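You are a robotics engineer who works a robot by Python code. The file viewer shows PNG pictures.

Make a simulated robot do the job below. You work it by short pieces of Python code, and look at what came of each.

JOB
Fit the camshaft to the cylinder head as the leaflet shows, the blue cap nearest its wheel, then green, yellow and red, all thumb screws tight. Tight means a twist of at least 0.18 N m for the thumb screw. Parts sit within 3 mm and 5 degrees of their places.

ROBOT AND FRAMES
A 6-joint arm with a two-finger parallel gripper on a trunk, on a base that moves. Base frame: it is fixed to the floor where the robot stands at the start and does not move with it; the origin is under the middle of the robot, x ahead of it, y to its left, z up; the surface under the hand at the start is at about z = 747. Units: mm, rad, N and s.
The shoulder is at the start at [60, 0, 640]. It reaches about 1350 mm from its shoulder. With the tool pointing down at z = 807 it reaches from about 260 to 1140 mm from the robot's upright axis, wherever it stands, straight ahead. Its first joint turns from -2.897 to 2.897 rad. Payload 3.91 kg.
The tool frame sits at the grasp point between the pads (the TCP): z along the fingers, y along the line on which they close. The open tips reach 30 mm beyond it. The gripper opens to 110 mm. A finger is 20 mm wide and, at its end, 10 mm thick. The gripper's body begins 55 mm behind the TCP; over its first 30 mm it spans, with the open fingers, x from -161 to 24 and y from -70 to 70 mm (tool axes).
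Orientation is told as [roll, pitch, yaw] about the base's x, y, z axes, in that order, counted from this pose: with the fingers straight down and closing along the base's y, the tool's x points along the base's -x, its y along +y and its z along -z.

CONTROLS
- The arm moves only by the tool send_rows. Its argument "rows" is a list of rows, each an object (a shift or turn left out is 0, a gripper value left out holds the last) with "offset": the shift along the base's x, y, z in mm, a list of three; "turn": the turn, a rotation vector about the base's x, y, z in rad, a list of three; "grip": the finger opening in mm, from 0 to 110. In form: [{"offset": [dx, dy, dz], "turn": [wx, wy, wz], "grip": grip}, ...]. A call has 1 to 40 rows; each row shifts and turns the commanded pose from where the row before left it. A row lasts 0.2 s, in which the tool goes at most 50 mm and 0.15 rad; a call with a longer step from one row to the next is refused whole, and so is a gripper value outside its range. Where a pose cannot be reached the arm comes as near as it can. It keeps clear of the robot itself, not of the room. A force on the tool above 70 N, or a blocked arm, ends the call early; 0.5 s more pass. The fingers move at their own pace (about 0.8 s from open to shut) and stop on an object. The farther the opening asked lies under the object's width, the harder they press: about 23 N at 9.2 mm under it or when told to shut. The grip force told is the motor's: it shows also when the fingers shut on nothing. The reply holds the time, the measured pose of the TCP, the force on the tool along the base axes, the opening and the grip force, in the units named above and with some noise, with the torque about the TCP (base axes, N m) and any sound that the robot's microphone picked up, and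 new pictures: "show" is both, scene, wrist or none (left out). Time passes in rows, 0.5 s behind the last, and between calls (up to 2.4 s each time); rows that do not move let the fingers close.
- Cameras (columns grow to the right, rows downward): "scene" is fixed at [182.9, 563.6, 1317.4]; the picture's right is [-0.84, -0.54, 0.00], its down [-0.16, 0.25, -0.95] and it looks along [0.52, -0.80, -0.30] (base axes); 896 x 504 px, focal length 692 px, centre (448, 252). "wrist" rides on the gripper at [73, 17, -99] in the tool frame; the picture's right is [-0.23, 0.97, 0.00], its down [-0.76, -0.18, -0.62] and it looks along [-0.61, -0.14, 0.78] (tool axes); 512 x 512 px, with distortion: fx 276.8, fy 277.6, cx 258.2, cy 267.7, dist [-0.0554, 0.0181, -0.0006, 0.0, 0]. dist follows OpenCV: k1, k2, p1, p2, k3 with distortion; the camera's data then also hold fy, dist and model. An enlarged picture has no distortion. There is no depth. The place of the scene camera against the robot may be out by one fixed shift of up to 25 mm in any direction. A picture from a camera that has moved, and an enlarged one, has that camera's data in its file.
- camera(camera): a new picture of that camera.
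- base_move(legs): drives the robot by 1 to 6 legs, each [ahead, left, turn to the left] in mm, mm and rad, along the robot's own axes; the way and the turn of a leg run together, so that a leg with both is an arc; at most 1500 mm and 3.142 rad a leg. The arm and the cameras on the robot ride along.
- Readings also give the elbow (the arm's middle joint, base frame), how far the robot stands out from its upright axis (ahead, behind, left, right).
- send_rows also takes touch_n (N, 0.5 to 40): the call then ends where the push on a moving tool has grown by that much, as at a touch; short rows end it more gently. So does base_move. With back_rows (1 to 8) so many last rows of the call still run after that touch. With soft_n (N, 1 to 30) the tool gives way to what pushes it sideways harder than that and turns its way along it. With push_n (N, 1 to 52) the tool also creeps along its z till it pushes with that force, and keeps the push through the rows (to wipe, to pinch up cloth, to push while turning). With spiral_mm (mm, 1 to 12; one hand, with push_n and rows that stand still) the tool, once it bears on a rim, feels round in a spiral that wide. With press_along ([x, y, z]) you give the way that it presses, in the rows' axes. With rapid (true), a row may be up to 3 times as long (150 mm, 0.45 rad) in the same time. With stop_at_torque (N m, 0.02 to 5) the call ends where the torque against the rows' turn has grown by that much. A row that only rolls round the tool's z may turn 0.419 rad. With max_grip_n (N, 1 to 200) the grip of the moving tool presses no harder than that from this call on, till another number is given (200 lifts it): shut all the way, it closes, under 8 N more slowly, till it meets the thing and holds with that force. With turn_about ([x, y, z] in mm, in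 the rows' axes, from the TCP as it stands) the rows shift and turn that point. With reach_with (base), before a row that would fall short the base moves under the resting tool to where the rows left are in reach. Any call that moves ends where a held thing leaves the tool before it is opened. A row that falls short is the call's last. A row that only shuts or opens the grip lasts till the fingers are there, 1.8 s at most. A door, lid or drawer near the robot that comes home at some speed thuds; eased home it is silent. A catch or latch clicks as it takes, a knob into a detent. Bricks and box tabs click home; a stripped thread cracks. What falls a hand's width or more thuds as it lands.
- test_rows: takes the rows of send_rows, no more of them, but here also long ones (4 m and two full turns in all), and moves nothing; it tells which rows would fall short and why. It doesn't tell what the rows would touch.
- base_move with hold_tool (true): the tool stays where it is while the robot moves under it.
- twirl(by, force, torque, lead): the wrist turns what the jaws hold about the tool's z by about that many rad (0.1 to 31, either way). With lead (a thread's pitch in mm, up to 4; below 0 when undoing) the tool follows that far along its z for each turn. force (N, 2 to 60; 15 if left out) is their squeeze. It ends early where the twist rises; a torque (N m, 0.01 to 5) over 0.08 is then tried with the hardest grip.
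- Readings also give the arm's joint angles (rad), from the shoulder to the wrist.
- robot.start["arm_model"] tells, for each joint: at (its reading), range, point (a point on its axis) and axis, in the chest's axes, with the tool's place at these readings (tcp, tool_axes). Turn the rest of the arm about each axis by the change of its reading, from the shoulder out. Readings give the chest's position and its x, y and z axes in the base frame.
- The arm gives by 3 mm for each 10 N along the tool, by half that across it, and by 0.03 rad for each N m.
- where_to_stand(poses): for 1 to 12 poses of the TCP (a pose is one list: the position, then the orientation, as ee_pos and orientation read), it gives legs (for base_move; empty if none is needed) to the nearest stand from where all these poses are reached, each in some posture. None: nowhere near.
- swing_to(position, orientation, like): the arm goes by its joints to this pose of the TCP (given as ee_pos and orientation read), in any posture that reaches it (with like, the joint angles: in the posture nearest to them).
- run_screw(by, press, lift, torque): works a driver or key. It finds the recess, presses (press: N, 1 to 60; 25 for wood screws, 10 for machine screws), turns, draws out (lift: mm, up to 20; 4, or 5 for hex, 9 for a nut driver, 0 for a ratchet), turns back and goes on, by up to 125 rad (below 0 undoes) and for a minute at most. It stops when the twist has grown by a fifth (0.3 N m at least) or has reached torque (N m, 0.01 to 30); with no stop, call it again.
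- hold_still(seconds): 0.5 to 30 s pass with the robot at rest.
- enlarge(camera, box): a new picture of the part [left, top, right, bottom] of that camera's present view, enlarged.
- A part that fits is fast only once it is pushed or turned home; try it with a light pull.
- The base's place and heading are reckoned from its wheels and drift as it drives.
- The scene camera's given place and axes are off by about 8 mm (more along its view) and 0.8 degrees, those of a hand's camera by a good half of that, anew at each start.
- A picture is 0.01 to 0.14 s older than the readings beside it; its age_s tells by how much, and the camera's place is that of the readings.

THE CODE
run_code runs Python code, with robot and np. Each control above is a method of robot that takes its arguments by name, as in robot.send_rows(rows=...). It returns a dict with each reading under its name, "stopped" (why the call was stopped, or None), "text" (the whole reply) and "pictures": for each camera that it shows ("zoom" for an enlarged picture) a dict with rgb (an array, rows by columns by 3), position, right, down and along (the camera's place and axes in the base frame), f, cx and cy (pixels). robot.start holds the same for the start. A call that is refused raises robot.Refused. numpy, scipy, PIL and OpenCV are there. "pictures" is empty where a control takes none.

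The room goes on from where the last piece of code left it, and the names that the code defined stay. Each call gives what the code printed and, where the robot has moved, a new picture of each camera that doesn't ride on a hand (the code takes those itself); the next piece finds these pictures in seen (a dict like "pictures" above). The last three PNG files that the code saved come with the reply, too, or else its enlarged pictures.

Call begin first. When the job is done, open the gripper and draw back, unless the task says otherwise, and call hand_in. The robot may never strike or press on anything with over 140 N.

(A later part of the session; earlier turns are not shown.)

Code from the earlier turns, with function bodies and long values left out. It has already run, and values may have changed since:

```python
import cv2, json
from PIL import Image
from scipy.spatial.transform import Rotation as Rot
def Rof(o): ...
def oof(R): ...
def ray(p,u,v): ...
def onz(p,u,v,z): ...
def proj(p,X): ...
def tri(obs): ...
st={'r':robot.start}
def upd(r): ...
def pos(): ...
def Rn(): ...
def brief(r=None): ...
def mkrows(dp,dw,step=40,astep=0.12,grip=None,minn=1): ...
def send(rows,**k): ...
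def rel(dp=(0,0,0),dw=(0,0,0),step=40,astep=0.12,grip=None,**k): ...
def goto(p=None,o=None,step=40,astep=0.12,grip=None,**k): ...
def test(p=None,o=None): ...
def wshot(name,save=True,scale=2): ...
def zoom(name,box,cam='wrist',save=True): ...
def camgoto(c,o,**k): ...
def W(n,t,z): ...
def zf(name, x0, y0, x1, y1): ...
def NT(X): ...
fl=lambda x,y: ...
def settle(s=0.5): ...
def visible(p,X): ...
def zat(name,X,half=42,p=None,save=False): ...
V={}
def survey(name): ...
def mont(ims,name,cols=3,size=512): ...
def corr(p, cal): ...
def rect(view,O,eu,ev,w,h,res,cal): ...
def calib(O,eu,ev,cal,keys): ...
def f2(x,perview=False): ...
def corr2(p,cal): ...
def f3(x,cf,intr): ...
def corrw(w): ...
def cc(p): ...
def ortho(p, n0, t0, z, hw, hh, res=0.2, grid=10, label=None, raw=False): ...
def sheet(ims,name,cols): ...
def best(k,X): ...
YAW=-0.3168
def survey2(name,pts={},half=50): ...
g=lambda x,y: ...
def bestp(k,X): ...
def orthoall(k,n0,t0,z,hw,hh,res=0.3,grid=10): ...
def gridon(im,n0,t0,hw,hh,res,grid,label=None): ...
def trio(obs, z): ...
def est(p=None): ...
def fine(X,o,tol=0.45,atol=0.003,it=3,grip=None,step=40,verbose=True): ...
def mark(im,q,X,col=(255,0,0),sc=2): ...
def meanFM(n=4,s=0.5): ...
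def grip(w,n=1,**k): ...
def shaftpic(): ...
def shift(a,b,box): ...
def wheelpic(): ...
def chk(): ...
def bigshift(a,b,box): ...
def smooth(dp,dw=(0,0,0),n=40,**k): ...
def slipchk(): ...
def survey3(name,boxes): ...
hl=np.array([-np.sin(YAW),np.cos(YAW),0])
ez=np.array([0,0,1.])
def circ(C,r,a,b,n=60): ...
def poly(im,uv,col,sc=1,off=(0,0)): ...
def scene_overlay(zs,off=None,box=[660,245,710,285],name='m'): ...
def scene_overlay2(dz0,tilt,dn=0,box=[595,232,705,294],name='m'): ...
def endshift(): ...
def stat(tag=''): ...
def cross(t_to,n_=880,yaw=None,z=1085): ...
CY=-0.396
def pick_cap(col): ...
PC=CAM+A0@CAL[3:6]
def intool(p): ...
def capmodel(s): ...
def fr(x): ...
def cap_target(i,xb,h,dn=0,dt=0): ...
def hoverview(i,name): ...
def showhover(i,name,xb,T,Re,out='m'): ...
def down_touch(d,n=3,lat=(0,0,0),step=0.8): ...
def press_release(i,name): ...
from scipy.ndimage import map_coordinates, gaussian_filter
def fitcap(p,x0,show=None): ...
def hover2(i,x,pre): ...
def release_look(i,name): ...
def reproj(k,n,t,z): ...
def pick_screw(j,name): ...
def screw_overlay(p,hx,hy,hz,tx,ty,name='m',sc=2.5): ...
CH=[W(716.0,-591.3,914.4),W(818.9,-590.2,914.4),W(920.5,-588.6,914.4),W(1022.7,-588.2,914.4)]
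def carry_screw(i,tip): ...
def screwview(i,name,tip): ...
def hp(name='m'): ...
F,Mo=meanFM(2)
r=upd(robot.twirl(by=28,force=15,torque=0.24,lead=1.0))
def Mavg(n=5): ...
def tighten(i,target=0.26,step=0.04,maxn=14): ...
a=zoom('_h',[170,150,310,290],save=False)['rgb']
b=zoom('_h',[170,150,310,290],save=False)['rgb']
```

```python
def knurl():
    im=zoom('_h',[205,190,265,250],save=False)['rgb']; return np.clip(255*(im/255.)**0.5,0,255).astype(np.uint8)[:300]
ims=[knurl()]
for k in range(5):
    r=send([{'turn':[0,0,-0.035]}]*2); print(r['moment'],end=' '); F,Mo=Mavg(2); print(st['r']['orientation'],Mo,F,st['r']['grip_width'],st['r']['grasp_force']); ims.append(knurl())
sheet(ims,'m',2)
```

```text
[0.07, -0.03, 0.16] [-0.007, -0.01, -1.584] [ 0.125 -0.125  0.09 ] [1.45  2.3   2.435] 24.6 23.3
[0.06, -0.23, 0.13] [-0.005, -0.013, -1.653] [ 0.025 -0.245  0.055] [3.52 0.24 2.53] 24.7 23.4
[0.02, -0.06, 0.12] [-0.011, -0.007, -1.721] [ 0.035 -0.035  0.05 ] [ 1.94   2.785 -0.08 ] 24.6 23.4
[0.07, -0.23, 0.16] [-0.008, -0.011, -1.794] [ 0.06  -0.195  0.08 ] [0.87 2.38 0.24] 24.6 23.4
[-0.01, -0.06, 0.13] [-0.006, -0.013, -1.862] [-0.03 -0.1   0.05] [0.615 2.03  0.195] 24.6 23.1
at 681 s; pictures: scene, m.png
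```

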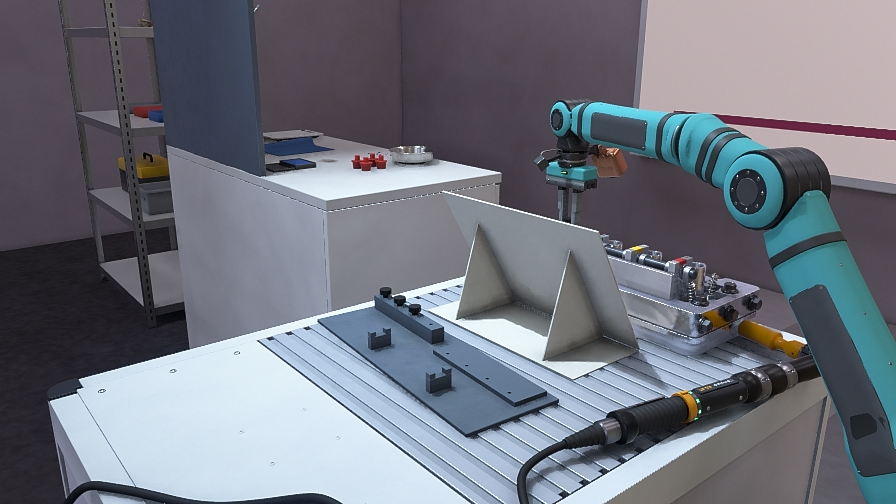

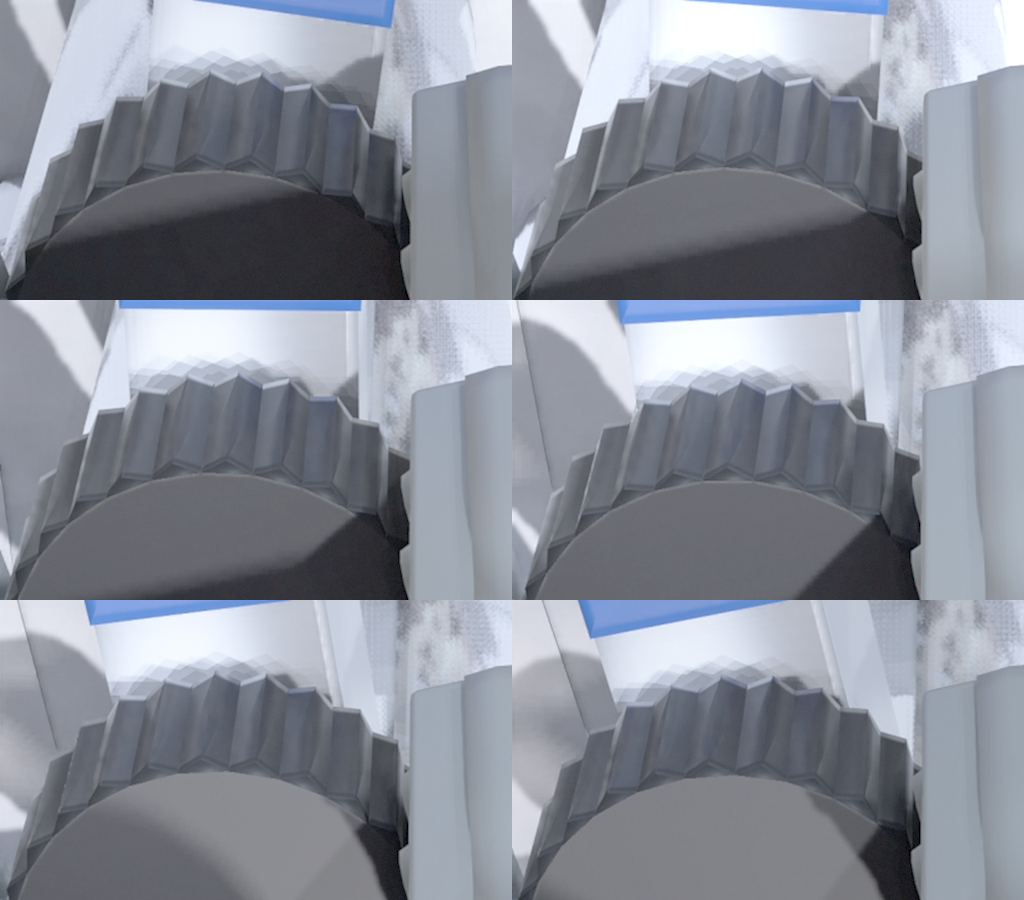

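```python
def head_phase(i,show=None,z=933.8,N=None):
    p=zat('_t',CH[i]+ez*18,42,cc(wshot('_tmp',save=False))); n0,t0,_=NT(CH[i]); res=0.05; hw=17
    im=ortho(p,n0,t0,z,hw,hw,res,grid=0); im=np.clip(255*(im/255.)**0.5,0,255).astype(np.uint8)
    return gridon(im,n0,t0,hw,hw,res,5)
grip(40,1); rel([0,0,0],[0,0,1.55]); settle(); brief()
A_=head_phase(3)
send([{'grip':0}]+[{'offset':[0,0,0]}]*3,max_grip_n=200)
r=send([{'turn':[0,0,-0.2]}]*6,stop_at_torque=0.22); print(r['text'])
grip(40,1); goto(None,[0,0,-0.312]); settle(); brief()
B_=head_phase(3); sheet([A_,B_],'m',2)
```

```text
pos [781.8, -884.7, 952.9] ori [-0.01, -0.008, -0.318] F [-0.5, -0.1, -0.3] M [-0.03, 0.01, 0.03] w 40.6 gf 0.2 stop None t 685.4
STOPPED stopped in row 2: the torque grew by the amount asked; the commanded pose is now the measured one
clock: 687.4
ee_pos: [780.2, -884.4, 954.1]
orientation: [-0.012, -0.004, -0.374]
wrist_force: [-0.9, 0.3, -0.3]
moment: [-0.05, 0.06, -0.14]
grip_width: 24.9
grasp_force: 22.7
joint angles: [0.574, 0.574, 0.0, 0.986, -0.01, 1.567, -0.202]
elbow: [318.4, -581.9, 1111.9]
joints allow a turn about the tool's z of: [3.142, -2.793]
robot x, y, heading: [-47.1, -385.3, 0.002]
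stands out: [987.0, 305.0, 305.0, 598.0]
chest position: [15.9, -386.6, 638.8]
chest axes: [[1.0, -0.001, -0.0048], [0.001, 1.0, 0.0027], [0.0048, -0.0027, 1.0]]
stopped in row 2: the torque grew by the amount asked; the commanded pose is now the measured one
pos [779.9, -885.2, 954.3] ori [0.006, 0.0, -0.308] F [-0.4, -1.1, 0.2] M [0.0, -0.01, 0.01] w 40.7 gf 0.1 stop None t 689.6
at 690 s; pictures: scene, m.png
```

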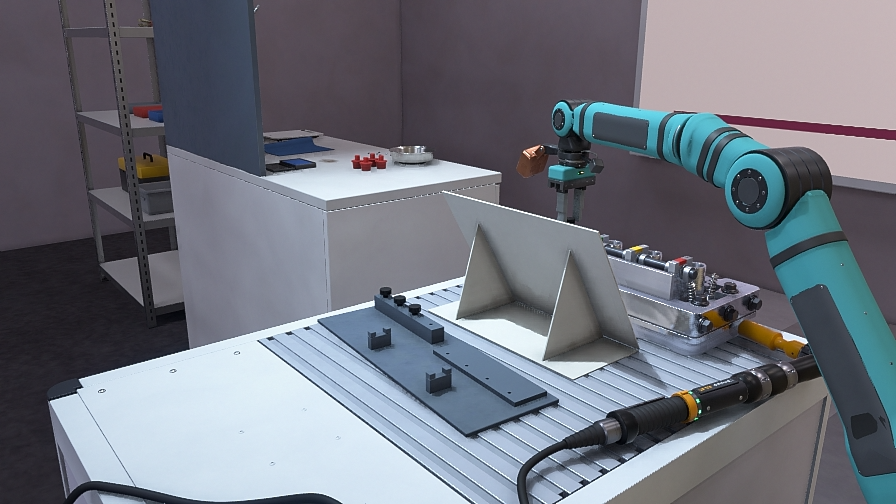

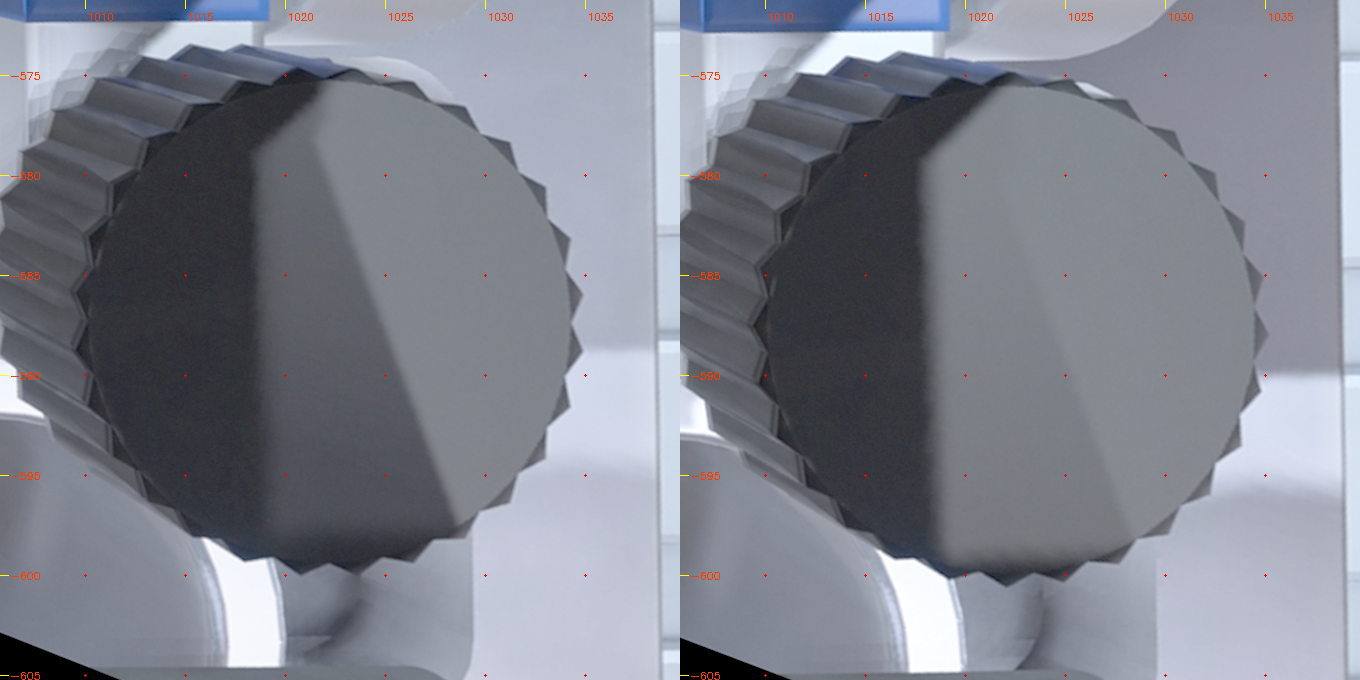

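```python
def phase(i,z=933.8):
    p=zat('_t',CH[i]+ez*18,42,cc(wshot('_tmp',save=False))); n0,t0,_=NT(CH[i]); res=0.05; hw=17
    im=ortho(p,n0,t0,z,hw,hw,res,grid=0); im=np.clip(255*(im/255.)**0.5,0,255).astype(np.uint8)
    g=gaussian_filter(cv2.cvtColor(im,cv2.COLOR_RGB2GRAY).astype(float),1.2); th=np.radians(np.arange(-75,20,0.4)); best=(0,)
    c0=hw/res
    for dx in np.arange(-30,31,2):
        for dy in np.arange(-30,31,2):
            v=map_coordinates(g,[c0+dy-248*np.sin(th),c0+dx+248*np.cos(th)],order=1); v=v-gaussian_filter(v,20)
            a=(v*np.exp(-28j*th)).mean()
            if abs(a)>best[0]: best=(abs(a),np.angle(-a)/-28,dx,dy)
    return gridon(im,n0,t0,hw,hw,res,5),best
def stroke(guard=0.36,v=0.2,n=6):
    send([{'grip':0}]+[{'offset':[0,0,0]}]*3,max_grip_n=200)
    prof=[0.3*v,0.65*v]+[v]*n+[0.7*v,0.45*v,0.25*v,0.1*v]
    r=send([{'turn':[0,0,-a]} for a in prof],stop_at_torque=guard); print('stroke end',r['orientation'],r['moment'],r['wrist_force'],r['stopped'], 'sound' if 'sound' in r['text'] else '')
    grip(40,1); goto(None,[0,0,-0.312]); settle()
ims=[B_]
for k in range(3):
    stroke(); im,b=phase(3); ims.append(im); print(b)
sheet(ims,'m',2)
```

```text
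stroke end [-0.001, -0.002, -1.994] [-0.02, -0.01, 0.23] [0.4, -2.3, 0.2] None 
(np.float64(26.859963115123783), np.float64(-0.07348633098466562), np.int64(0), np.int64(-20))
stroke end [0.001, 0.0, -1.988] [-0.04, -0.01, 0.23] [-2.4, 0.5, 1.9] None 
(np.float64(27.935993065706114), np.float64(0.04073485250156761), np.int64(4), np.int64(2))
stroke end [-0.005, -0.002, -1.996] [0.02, 0.06, 0.15] [-3.7, 0.8, 0.3] None 
(np.float64(28.255253525450723), np.float64(-0.07626642900056435), np.int64(-2), np.int64(-22))
at 721 s; pictures: scene, m.png
```

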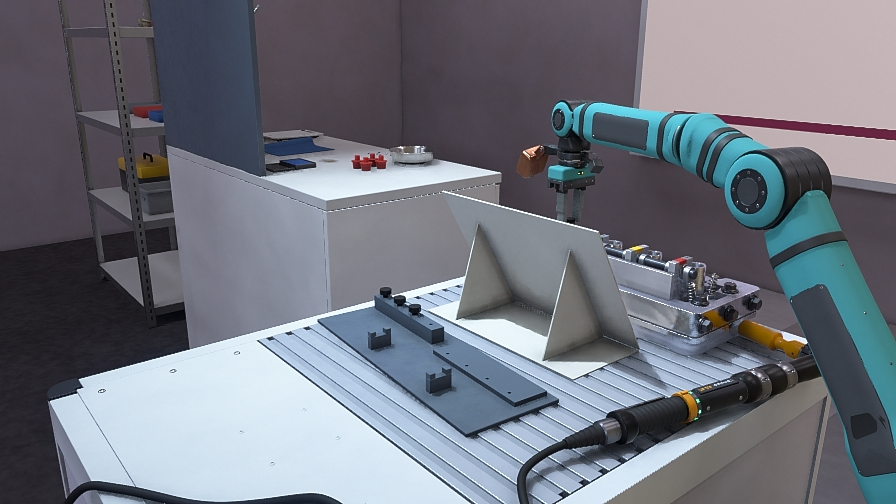

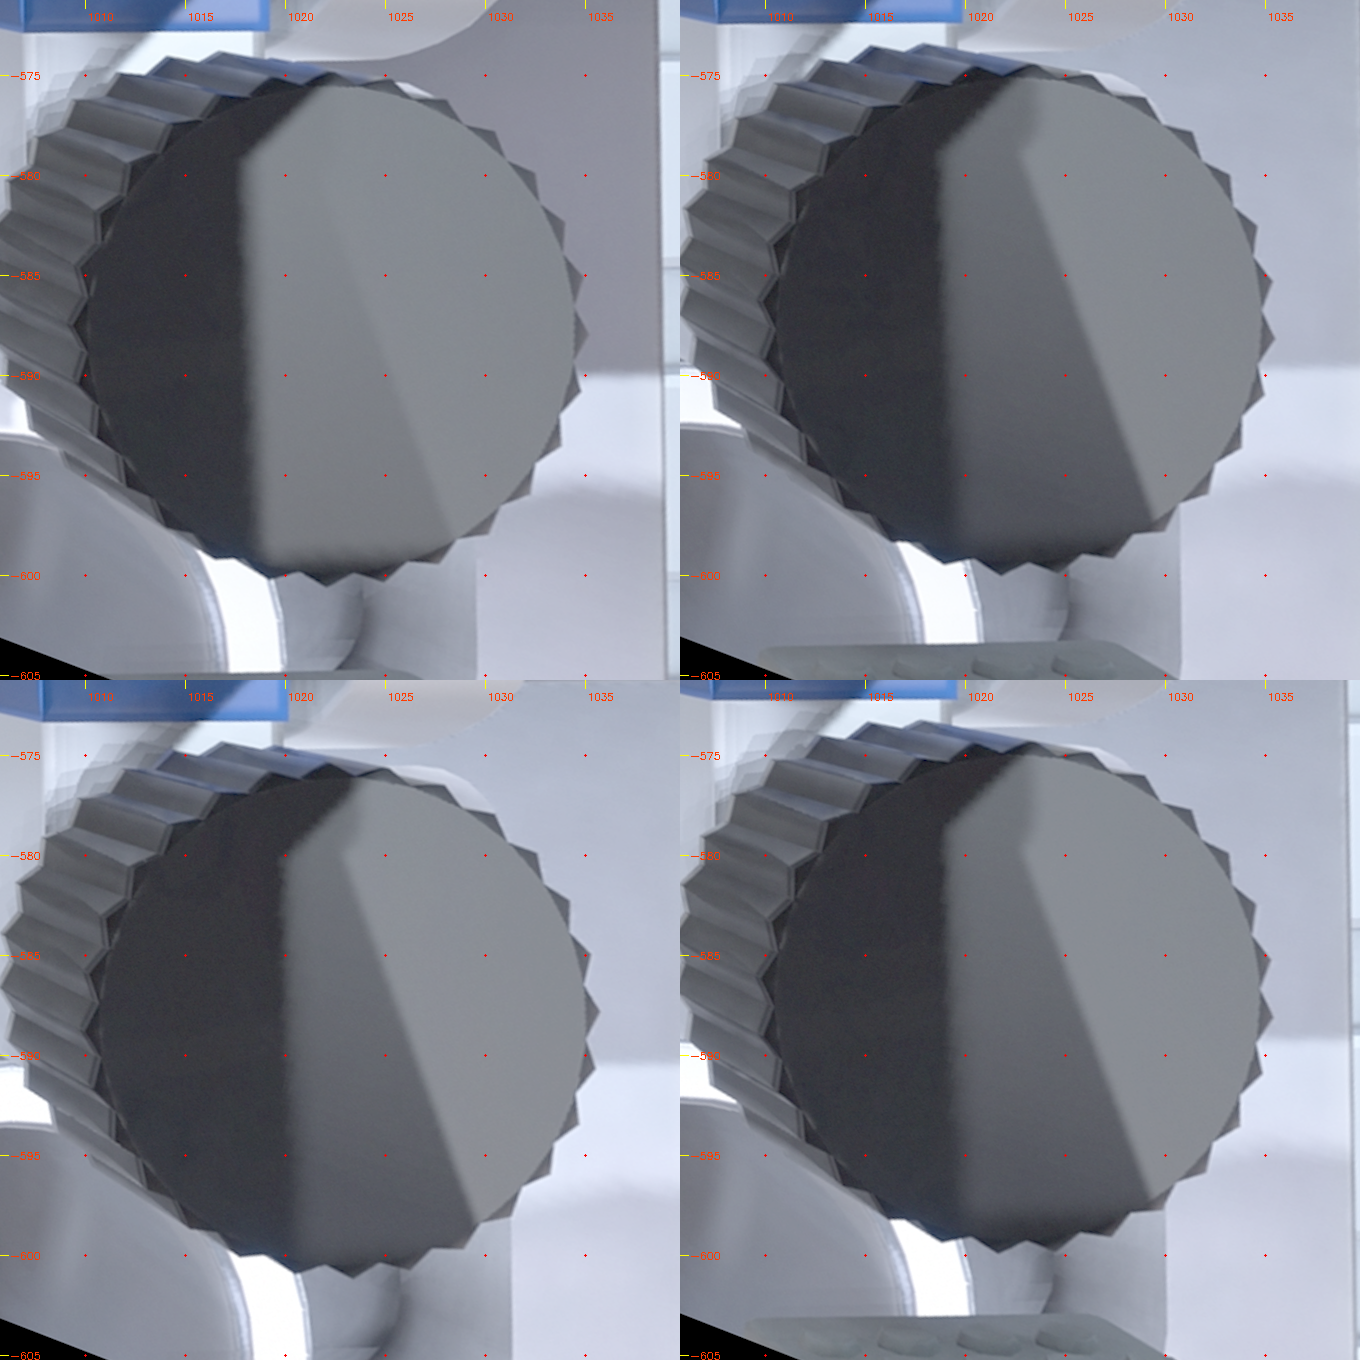

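```python
def camgoto2(c,o,**k):
    R=Rof(o); return goto(np.array(c)-R@PC,o,**k)
rel([0,0,60],step=15); grip(110,0)
o=[0,-0.85,YAW+np.pi/2+0.1]; c=W(1000,-810,950)
test(c-Rof(o)@PC+[0,0,60],o)
goto(W(980,-660,1030),[0,0,YAW+np.pi/2]); camgoto2(c+[0,0,60],o); brief(); camgoto2(c,o,step=15,touch_n=8); settle(); brief()
p=wshot('side',save=False); q=cc(p)
z=zat('side_z',CH[3],36,q)
sheet([cv2.resize(p['rgb'][::-1,::-1],(768,768),interpolation=cv2.INTER_CUBIC),cv2.resize(np.clip(255*(z['rgb'][::-1,::-1]/255.)**0.7,0,255).astype(np.uint8),(768,768),interpolation=cv2.INTER_CUBIC)],'m',2)
```

```text
would fall short: row 1 (row 1: joint 5 at its end (1 is at the shoulder); short by 12.0 mm and 0.192 rad; no clear posture reaches the last pose from here; it does with the base 71.0 mm ahead and -71.0 to the left; it does with the tool turned by [-0.07, -0.332, -0.401] rad about the base axes; with reach_with the robot looks for a place from which the rows are in reach)
pos [732.5, -968.2, 1005.4] ori [0.004, -0.581, 1.314] F [-0.3, -0.5, 0.2] M [0.03, 0.0, 0.04] w 109.7 gf 0.1 stop None t 728.0
pos [736.4, -974.7, 963.6] ori [-0.013, -0.733, 1.335] F [1.1, 0.2, 0.0] M [-0.01, 0.0, -0.03] w 109.7 gf 0.1 stop None t 730.7
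at 731 s; pictures: scene, m.png
```

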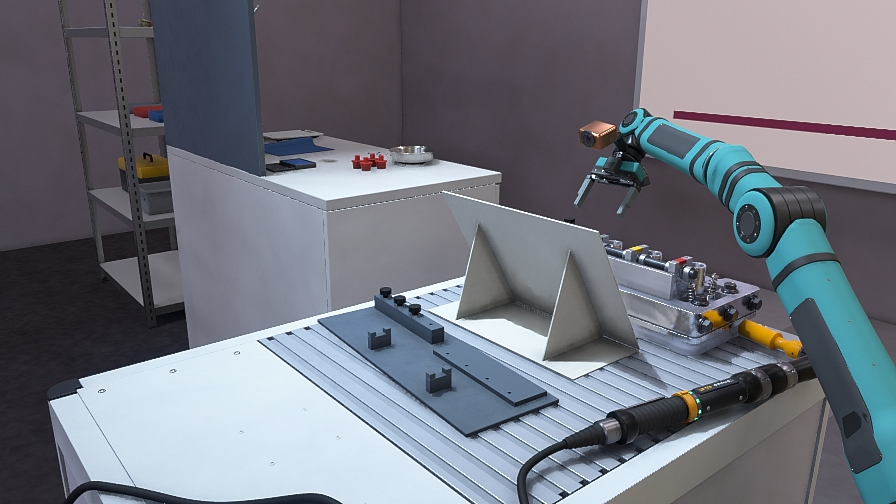

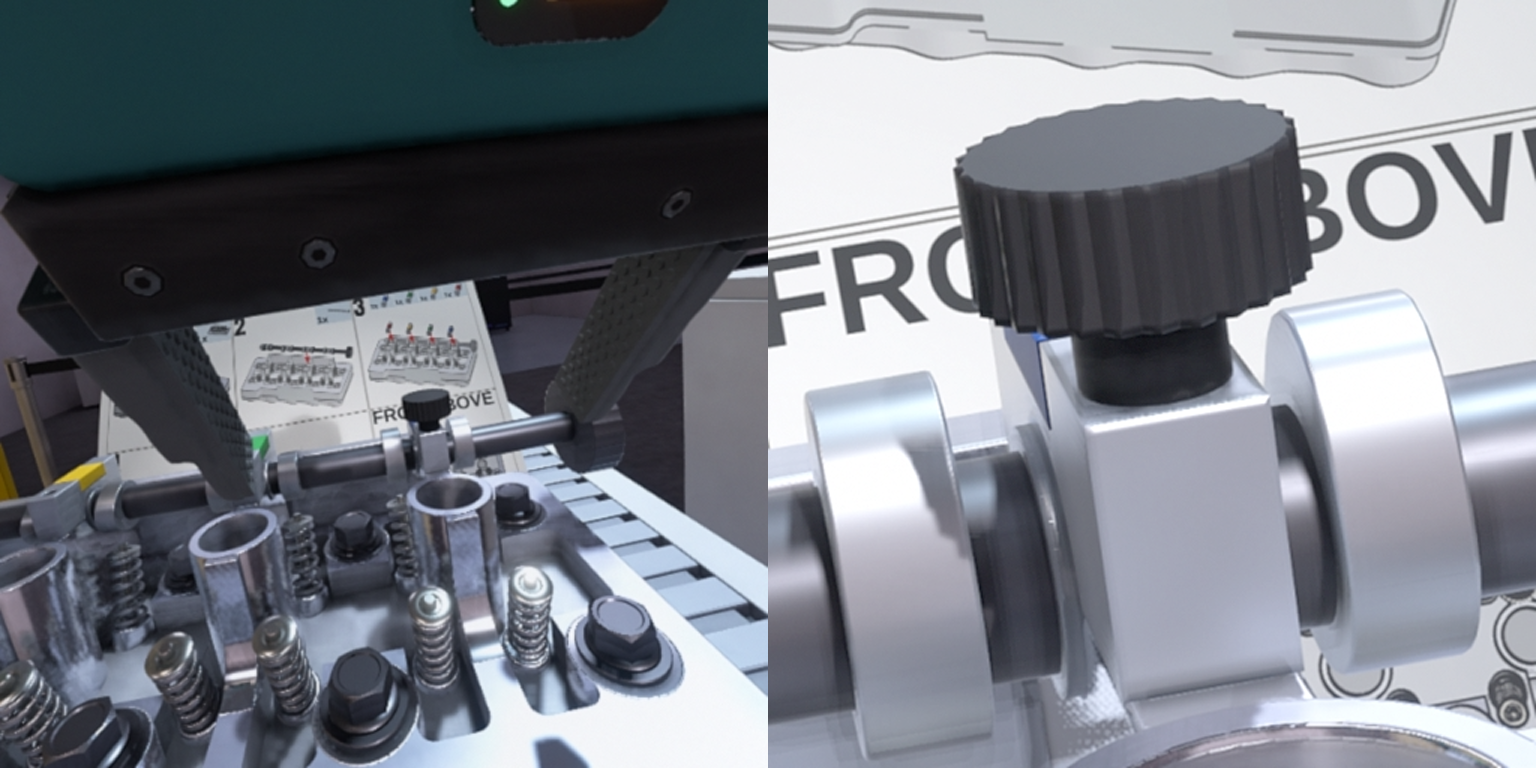

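```python
rel([0,0,70],step=20); goto(W(990,-640,1030),[0,0,YAW+1.2]); 
def over_screw(i,ztop=933.8):
    C=CH[i].copy(); C[2]=ztop; C=C-Rof([0,0,YAW])@np.array([0,0.8,0])
    goto(C+[0,0,60],[0,0,YAW],grip=40); fine(C+[0,0,40],[0,0,YAW],it=1); rel([0,0,-21],step=7,touch_n=5); fine(C+[0,0,19],[0,0,YAW],it=1)
over_screw(3)
im,b=phase(3); print('phase',b); ph=b[1]
def stroke2(prof,guard=0.4):
    send([{'grip':0}]+[{'offset':[0,0,0]}]*3,max_grip_n=200); y0=st['r']['orientation'][2]
    r=send([{'turn':[0,0,-a]} for a in prof],stop_at_torque=guard); t=y0-r['orientation'][2]; m=[r['moment'][2]]
    extra=[k for k in r if 'sound' in k or 'hear' in k or 'micro' in k]
    for k in range(2): m.append(settle()['moment'][2])
    grip(40,1); goto(None,[0,0,-0.312]); settle()
    return round(t,3),m,r['stopped'],[(k,r[k]) for k in extra]
for prof in ([0.1,0.06],[0.12,0.12,0.08,0.04],[0.06,0.13,0.2,0.2,0.14,0.09,0.05,0.03]):
    out=stroke2(prof); im,b=phase(3); print(out,'follow would be',round(out[0]%0.2244,3),'seen',round((ph-b[1])%0.2244,3)); ph=b[1]
Image.fromarray(im).save('m.png')
```

```text
fine it 1 at [1023.034 -589.012  972.803] err [ 0.327 -0.012 -0.997] rot err [ 4.75  -3.251 -0.065] F [-0.25, 0.02, 0.23] M [-0.05, 0.01, -0.01]
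fine it 1 at [1023.474 -588.525  951.783] err [ 0.766  0.475 -1.017] rot err [-3.991  1.813 -0.315] F [0.19, -0.07, 0.21] M [-0.03, -0.02, -0.03]
phase (np.float64(27.208097388870666), np.float64(-0.08135700785542362), np.int64(-12), np.int64(-22))
(0.151, [0.19, 0.14, 0.12], None, []) follow would be 0.151 seen 0.005
(0.349, [0.24, 0.11, 0.1], None, []) follow would be 0.125 seen 0.064
(0.891, [0.2, 0.12, 0.14], None, []) follow would be 0.218 seen 0.072
at 763 s; pictures: scene, m.png
```

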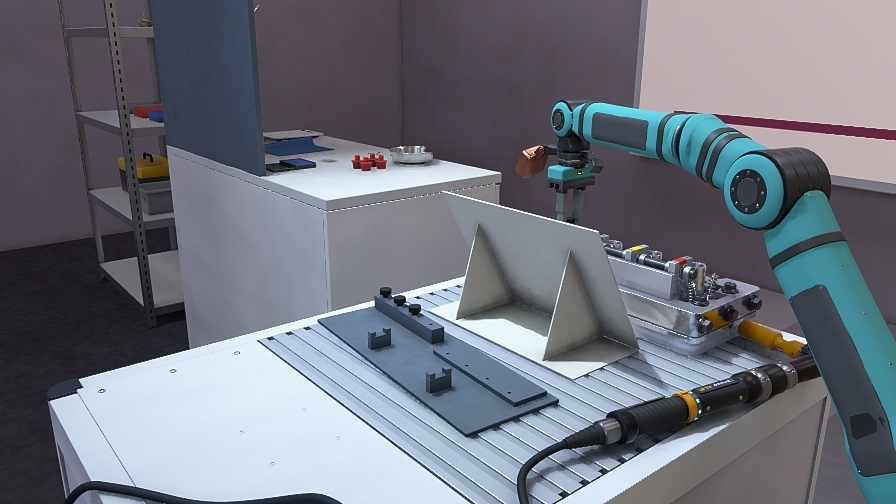

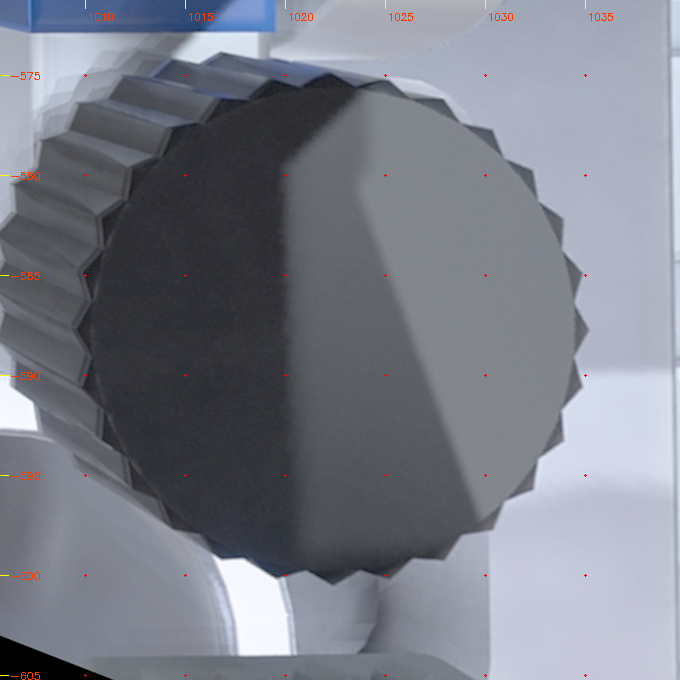

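```python
rel([0,0,50],step=15); cross(-175,950,CY); goto(W(1040,-175,900),[0,0,CY])
ok=pick_screw(1,'sc1')
ps=zoom('scr',[190,170,280,260],save=False); screw_overlay(ps,0.3,1.0,19.7,-0.3,0.9,'m2',sc=2)
```

```text
fine it 1 at [1056.627 -175.032  849.853] err [-1.018  0.266 -0.147] rot err [ 0.141  1.038 -2.001] F [-0.09, -0.08, 0.03] M [0.01, -0.05, 0.0]
fine it 2 at [1057.457 -174.658  828.023] err [-0.187  0.64   0.023] rot err [ 1.323  0.653 -1.679] F [-0.21, -0.39, 0.27] M [-0.01, -0.02, -0.01]
closed [1057.625 -174.47   828.194] [-0.004 -0.005 -0.398] [-0.125 -0.069  0.18 ] [-0.003 -0.006  0.005] 24.8
up [1056.724 -175.223  874.3  ] [-0.637  0.26  -0.56 ] [-0.013  0.038  0.01 ] 24.8
at 783 s; pictures: scene, m.png, m2.png
```

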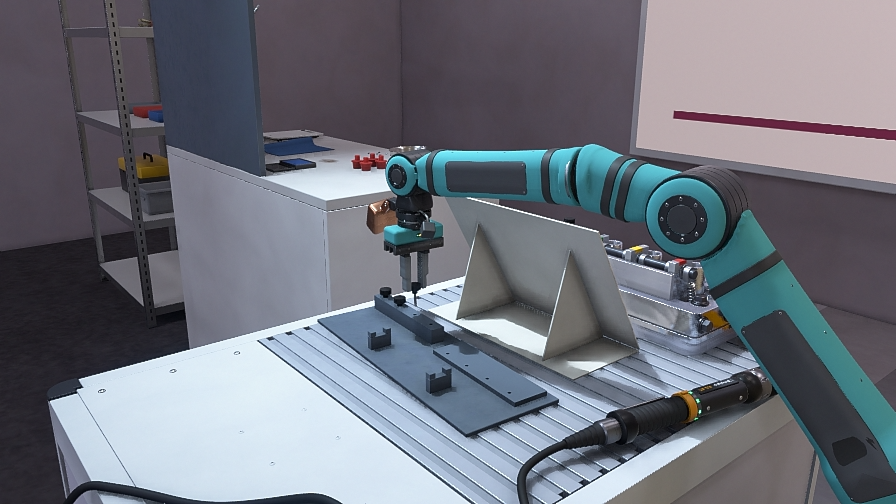

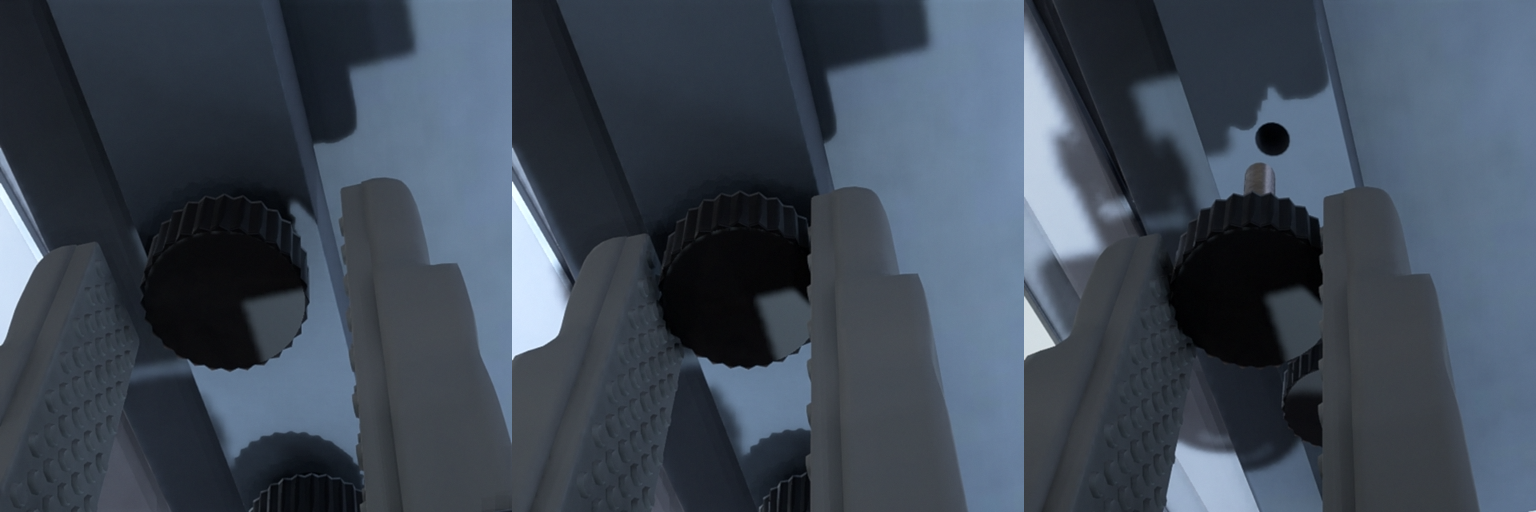

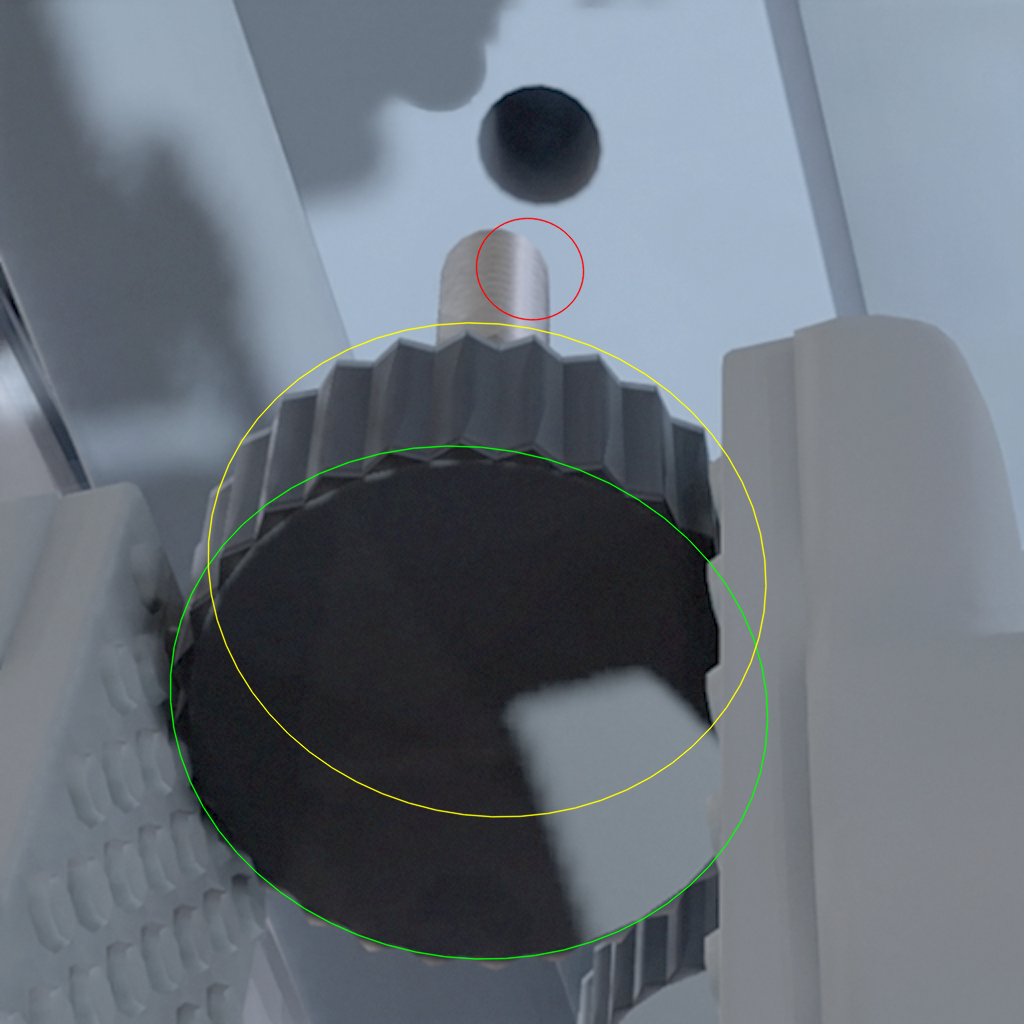

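```python
def tip_from(ps,u,v,sc,z=66.9):
    o,d=ray(intool(ps),(u+.5)/sc-.5,(v+.5)/sc-.5); X=o+d*(z-o[2])/d[2]; X[2]+=0.8; return X
def carry_screw(i,tip,head):
    T=NT(pos()); goto(W(min(T[0],950),T[1]+8,T[2]+10)); goto(W(min(T[0],950),T[1]+8,1110)); goto(W(min(930,NT(CH[i])[0]),-589,1110),[0,0,YAW])
    R=Rof([0,0,YAW]); a=R@(tip-head); a/=np.linalg.norm(a); w=np.cross(a,[0,0,-1.]); R=Rot.from_rotvec(w).as_matrix()@R; print('lean',w)
    X=CH[i]+ez*14-R@tip; goto(X+[0,0,25],R); fine(X,R,it=1)
tip1=tip_from(ps,494,281,2); print(tip1)
carry_screw(2,tip1,np.array([0.2,0.9,19.7]))
im,T,Re=screwview(2,'sv3',tip1); sheet([im,cv2.resize(V['sv3']['tiles'][0]['rgb'],(600,600),interpolation=cv2.INTER_CUBIC)],'m',2)
```

```text
[-0.516 -1.167 67.7  ]
lean [0.046 0.001 0.   ]
fine it 1 at [ 921.821 -588.862  996.582] err [0.812 1.479 0.494] rot err [-2.845 -1.329 -1.91 ] F [0.26, 0.09, -0.03] M [0.01, 0.01, -0.01]
sv3 T [ 921.829 -588.866  996.632] [ 0.04   0.012 -0.318] tip [ 921.539 -587.314  928.938]
at 793 s; pictures: scene, m.png
```

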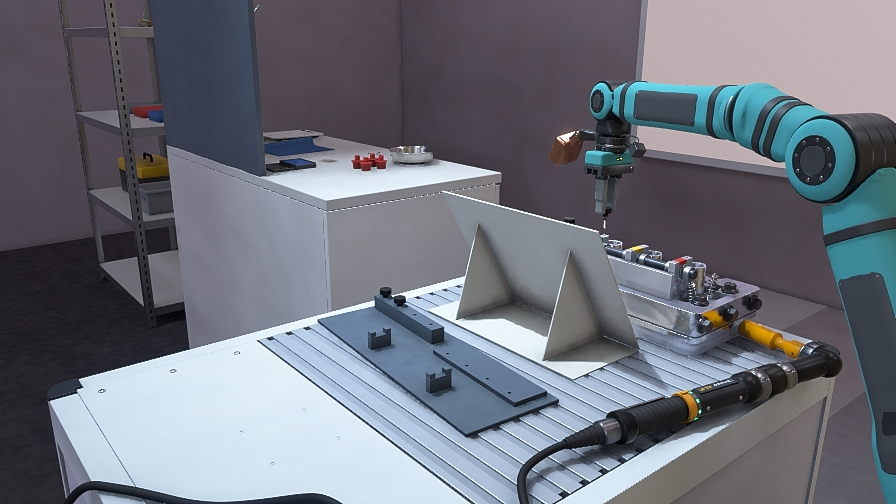

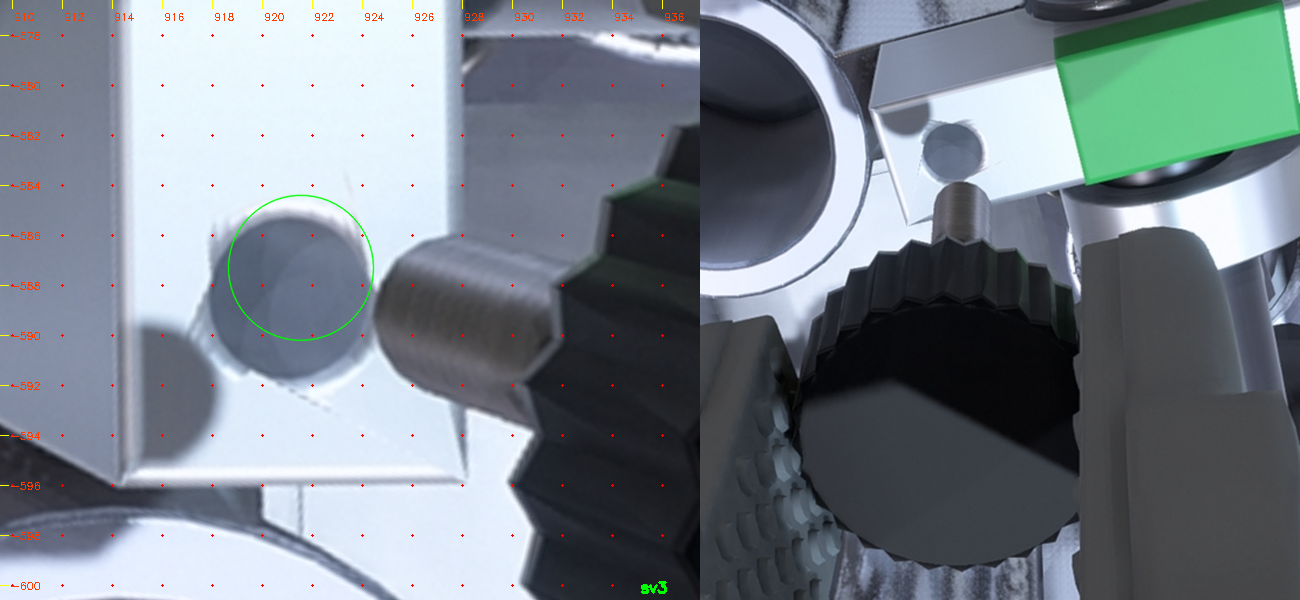

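```python
def feed(i,tip,corr,target):
    rel(W(corr[0],corr[1],-9),step=2); settle(); T,Re=est(); e=NT(T+Re@tip); print('tip',e)
    lat=W(target[0]-e[0],target[1]-e[1],0)*0.6
    T,Re,F,Mo=down_touch(33,3,lat if np.linalg.norm(lat)>0.3 else (0,0,0),step=0.9); print('tip',NT(T+Re@tip)); return NT(T+Re@tip)
e=feed(2,tip1,(-0.4,-1.2),(920.8,-588.7)); hp()
```

```text
tip [ 921.759 -589.945  921.149]
touch: stopped in row 36: the force on the tool changed by as much as was asked; the commanded pose now lies on the row's line, as far along as the tool got T [ 921.461 -590.618  958.859] [ 0.043  0.009 -0.309] F [ 0.159 -1.546  1.13 ] M [-0.109  0.011 -0.01 ]
tip [ 921.354 -588.848  891.17 ]
at 803 s; pictures: scene, m.png
```

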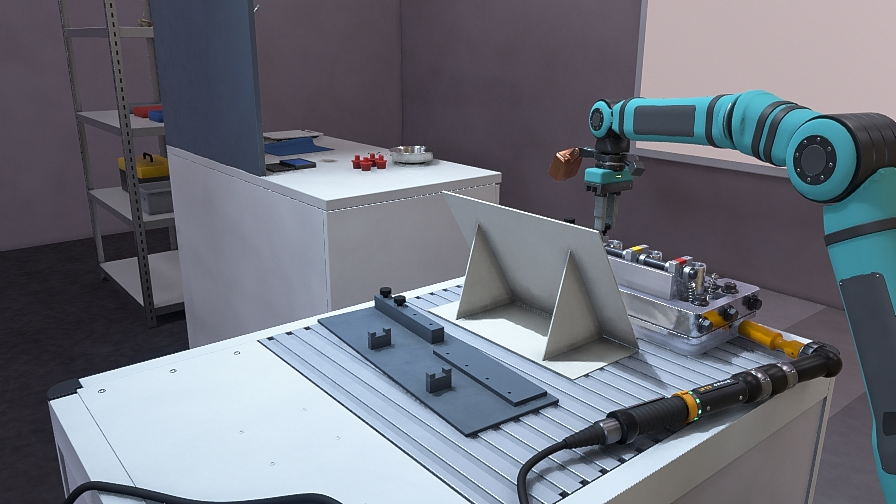

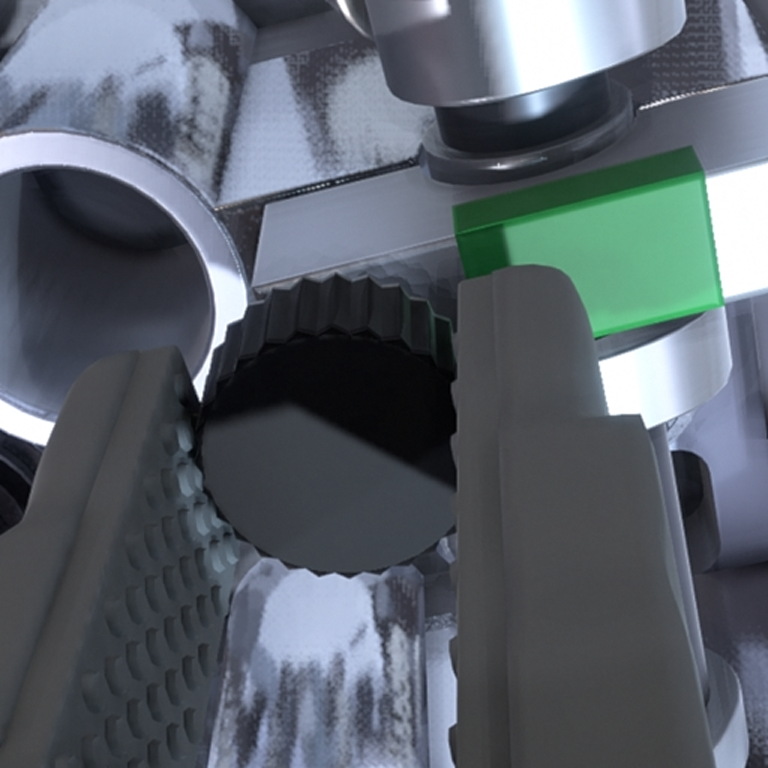

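```python
def start_thread(i,regrip=True,axis=None):
    if regrip:
        grip(38,1); A=(axis if axis is not None else CH[i]).copy(); A[2]=958.3; A=A-hl*0.8
        fine(A,[0,0,YAW],it=2,tol=0.5)
        send([{'grip':0}]+[{'offset':[0,0,0]}]*2,max_grip_n=200)
    F,Mo=meanFM(1); print('held',NT(est()[0]),NT(F),NT(Mo),st['r']['grip_width'])
    rel(np.array([F[0],F[1],0])*0.12+[0,0,-1.3],step=0.7); F,Mo=meanFM(1); print('preload',NT(est()[0]),NT(F),NT(Mo))
    r=send([{'offset':[0,0,-0.024],'turn':[0,0,-0.15]}]*19,stop_at_torque=0.15)
    F,Mo=meanFM(2); print('turned',NT(est()[0]),NT(F),NT(Mo),r['stopped'])
    rel(np.array([F[0],F[1],0])*0.12+[0,0,1.5],step=0.7); F,Mo=meanFM(1); print('pull test',NT(est()[0]),NT(F),NT(Mo))
    rel([0,0,-1.8],step=0.9); F2,Mo=meanFM(1); print('back',NT(est()[0]),NT(F2),NT(Mo))
    return F[2]
print(start_thread(2,axis=W(920.8,-588.9,914.4))); hp()
```

```text
fine it 2 at [ 920.575 -588.772  958.93 ] err [-0.233  0.928  0.63 ] rot err [-2.534 -1.195  0.431] F [0.03, 0.19, 0.02] M [-0.02, 0.01, 0.02]
held [ 919.856 -590.215  959.444] [ 0.354 -0.609 -0.37 ] [ 0.003 -0.009  0.01 ] 24.4
preload [ 919.853 -590.222  959.424] [ 2.426 -2.8    3.85 ] [-0.016 -0.048 -0.02 ]
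turned [ 919.446 -590.255  958.319] [-0.696 -5.213  1.305] [-0.166  0.07  -0.015] None
pull test [ 920.294 -589.958  958.346] [ 0.064 -5.088 -0.48 ] [-0.038  0.114 -0.07 ]
back [ 920.29  -589.946  958.352] [ 2.443 -3.259  1.8  ] [-0.016 -0.016  0.05 ]
-0.48
at 817 s; pictures: scene, m.png
```

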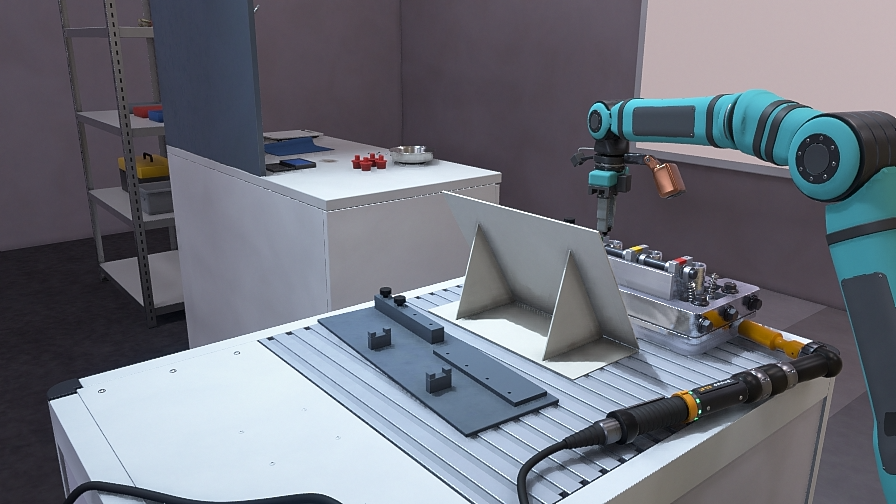

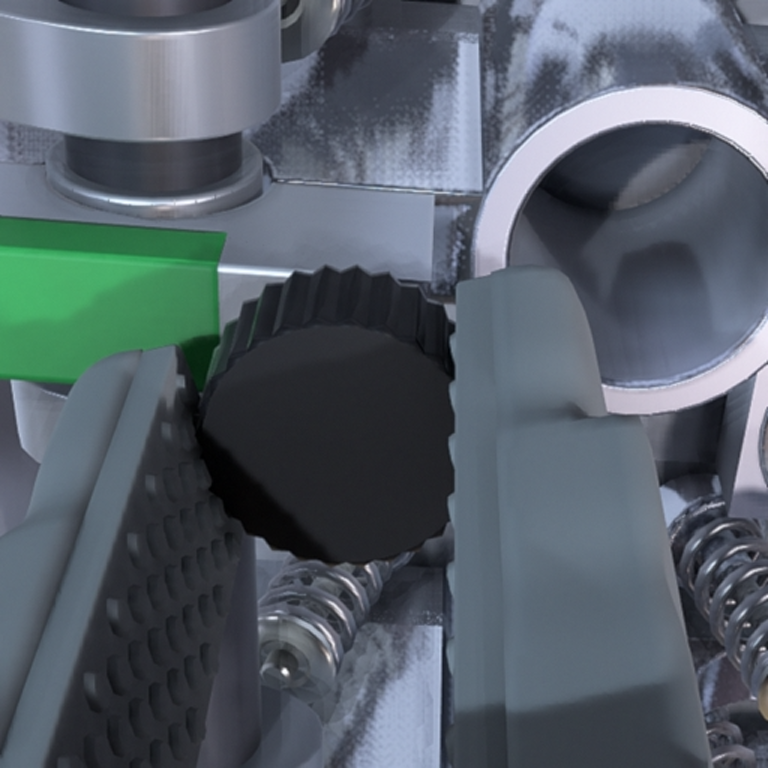

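```python
rel(W(0.2,-0.3,0))
r=upd(robot.twirl(by=31,force=15,torque=0.24,lead=1.0)); print(r['text'])
settle(); print(NT(est()[0])); hp()
```

```text
clock: 882.5
ee_pos: [683.0, -853.5, 958.2]
orientation: [0.013, 0.005, 3.093]
wrist_force: [-0.7, -1.1, -0.4]
mean force: [0.01, 0.57, -0.08]
moment: [0.02, 0.0, -0.01]
grip_width: 38.8
grasp_force: 0.1
joint angles: [0.609, 0.375, 0.0, 1.293, -0.005, 1.457, 2.581]
elbow: [228.1, -532.7, 1170.2]
robot x, y, heading: [-47.1, -385.3, 0.002]
stands out: [830.0, 305.0, 305.0, 527.0]
chest position: [15.9, -386.8, 639.4]
chest axes: [[1.0, -0.0009, -0.0041], [0.0009, 1.0, 0.0022], [0.0041, -0.0022, 1.0]]
fingers rolled: 18.85
strokes: 7
[ 920.153 -589.238  957.852]
at 883 s; pictures: scene, m.png
```

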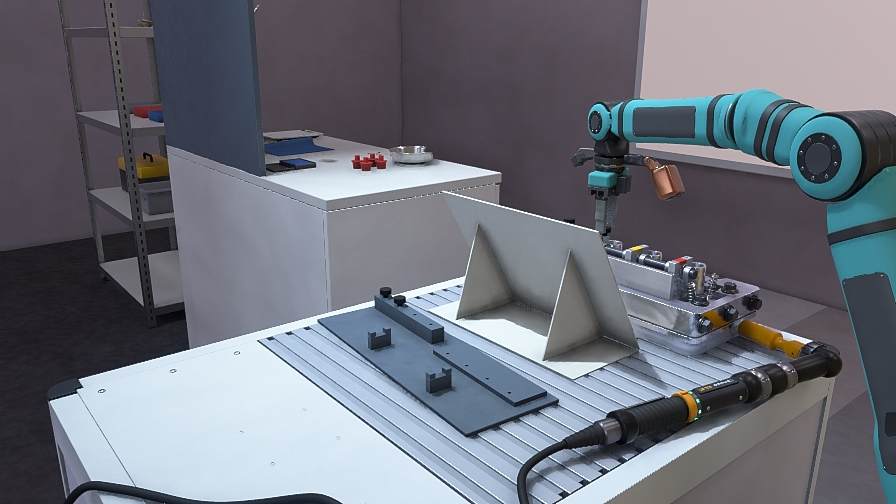

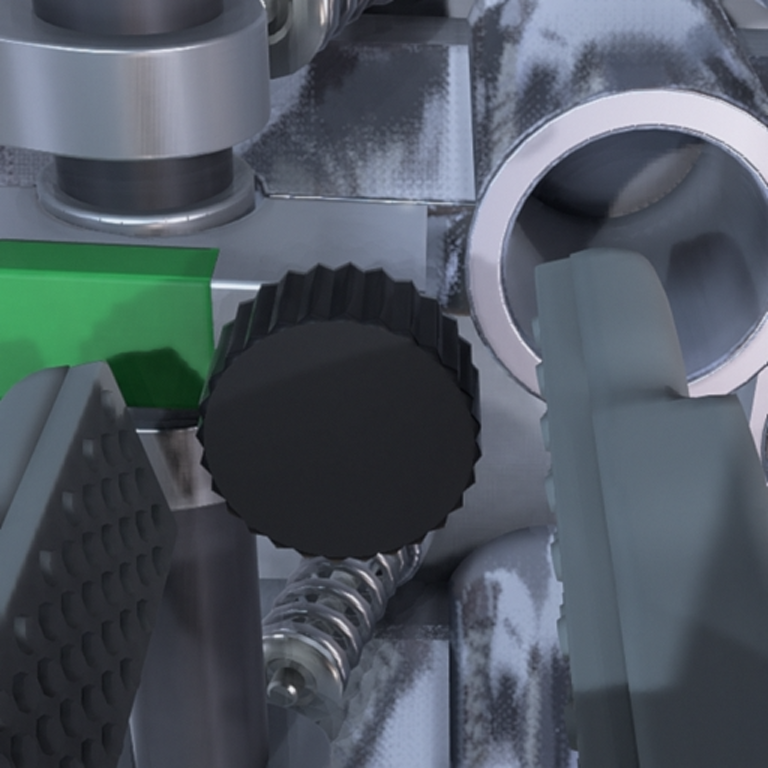

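```python
rel([0,0,-2.8],step=1.5)
r=upd(robot.twirl(by=15,force=15,torque=0.24,lead=1.0)); print(r['text'][-250:])
settle(); print(NT(est()[0])); hp()
```

```text
[866.0, 305.0, 305.0, 609.0]
chest position: [15.9, -386.8, 639.4]
chest axes: [[1.0, -0.0009, -0.0041], [0.0009, 1.0, 0.0022], [0.0041, -0.0022, 1.0]]
fingers rolled: 3.63
strokes: 4
stopped: it turns too hard, or the strokes slip, at about 0.21 N m
[ 918.549 -590.351  953.901]
at 916 s; pictures: scene, m.png
```

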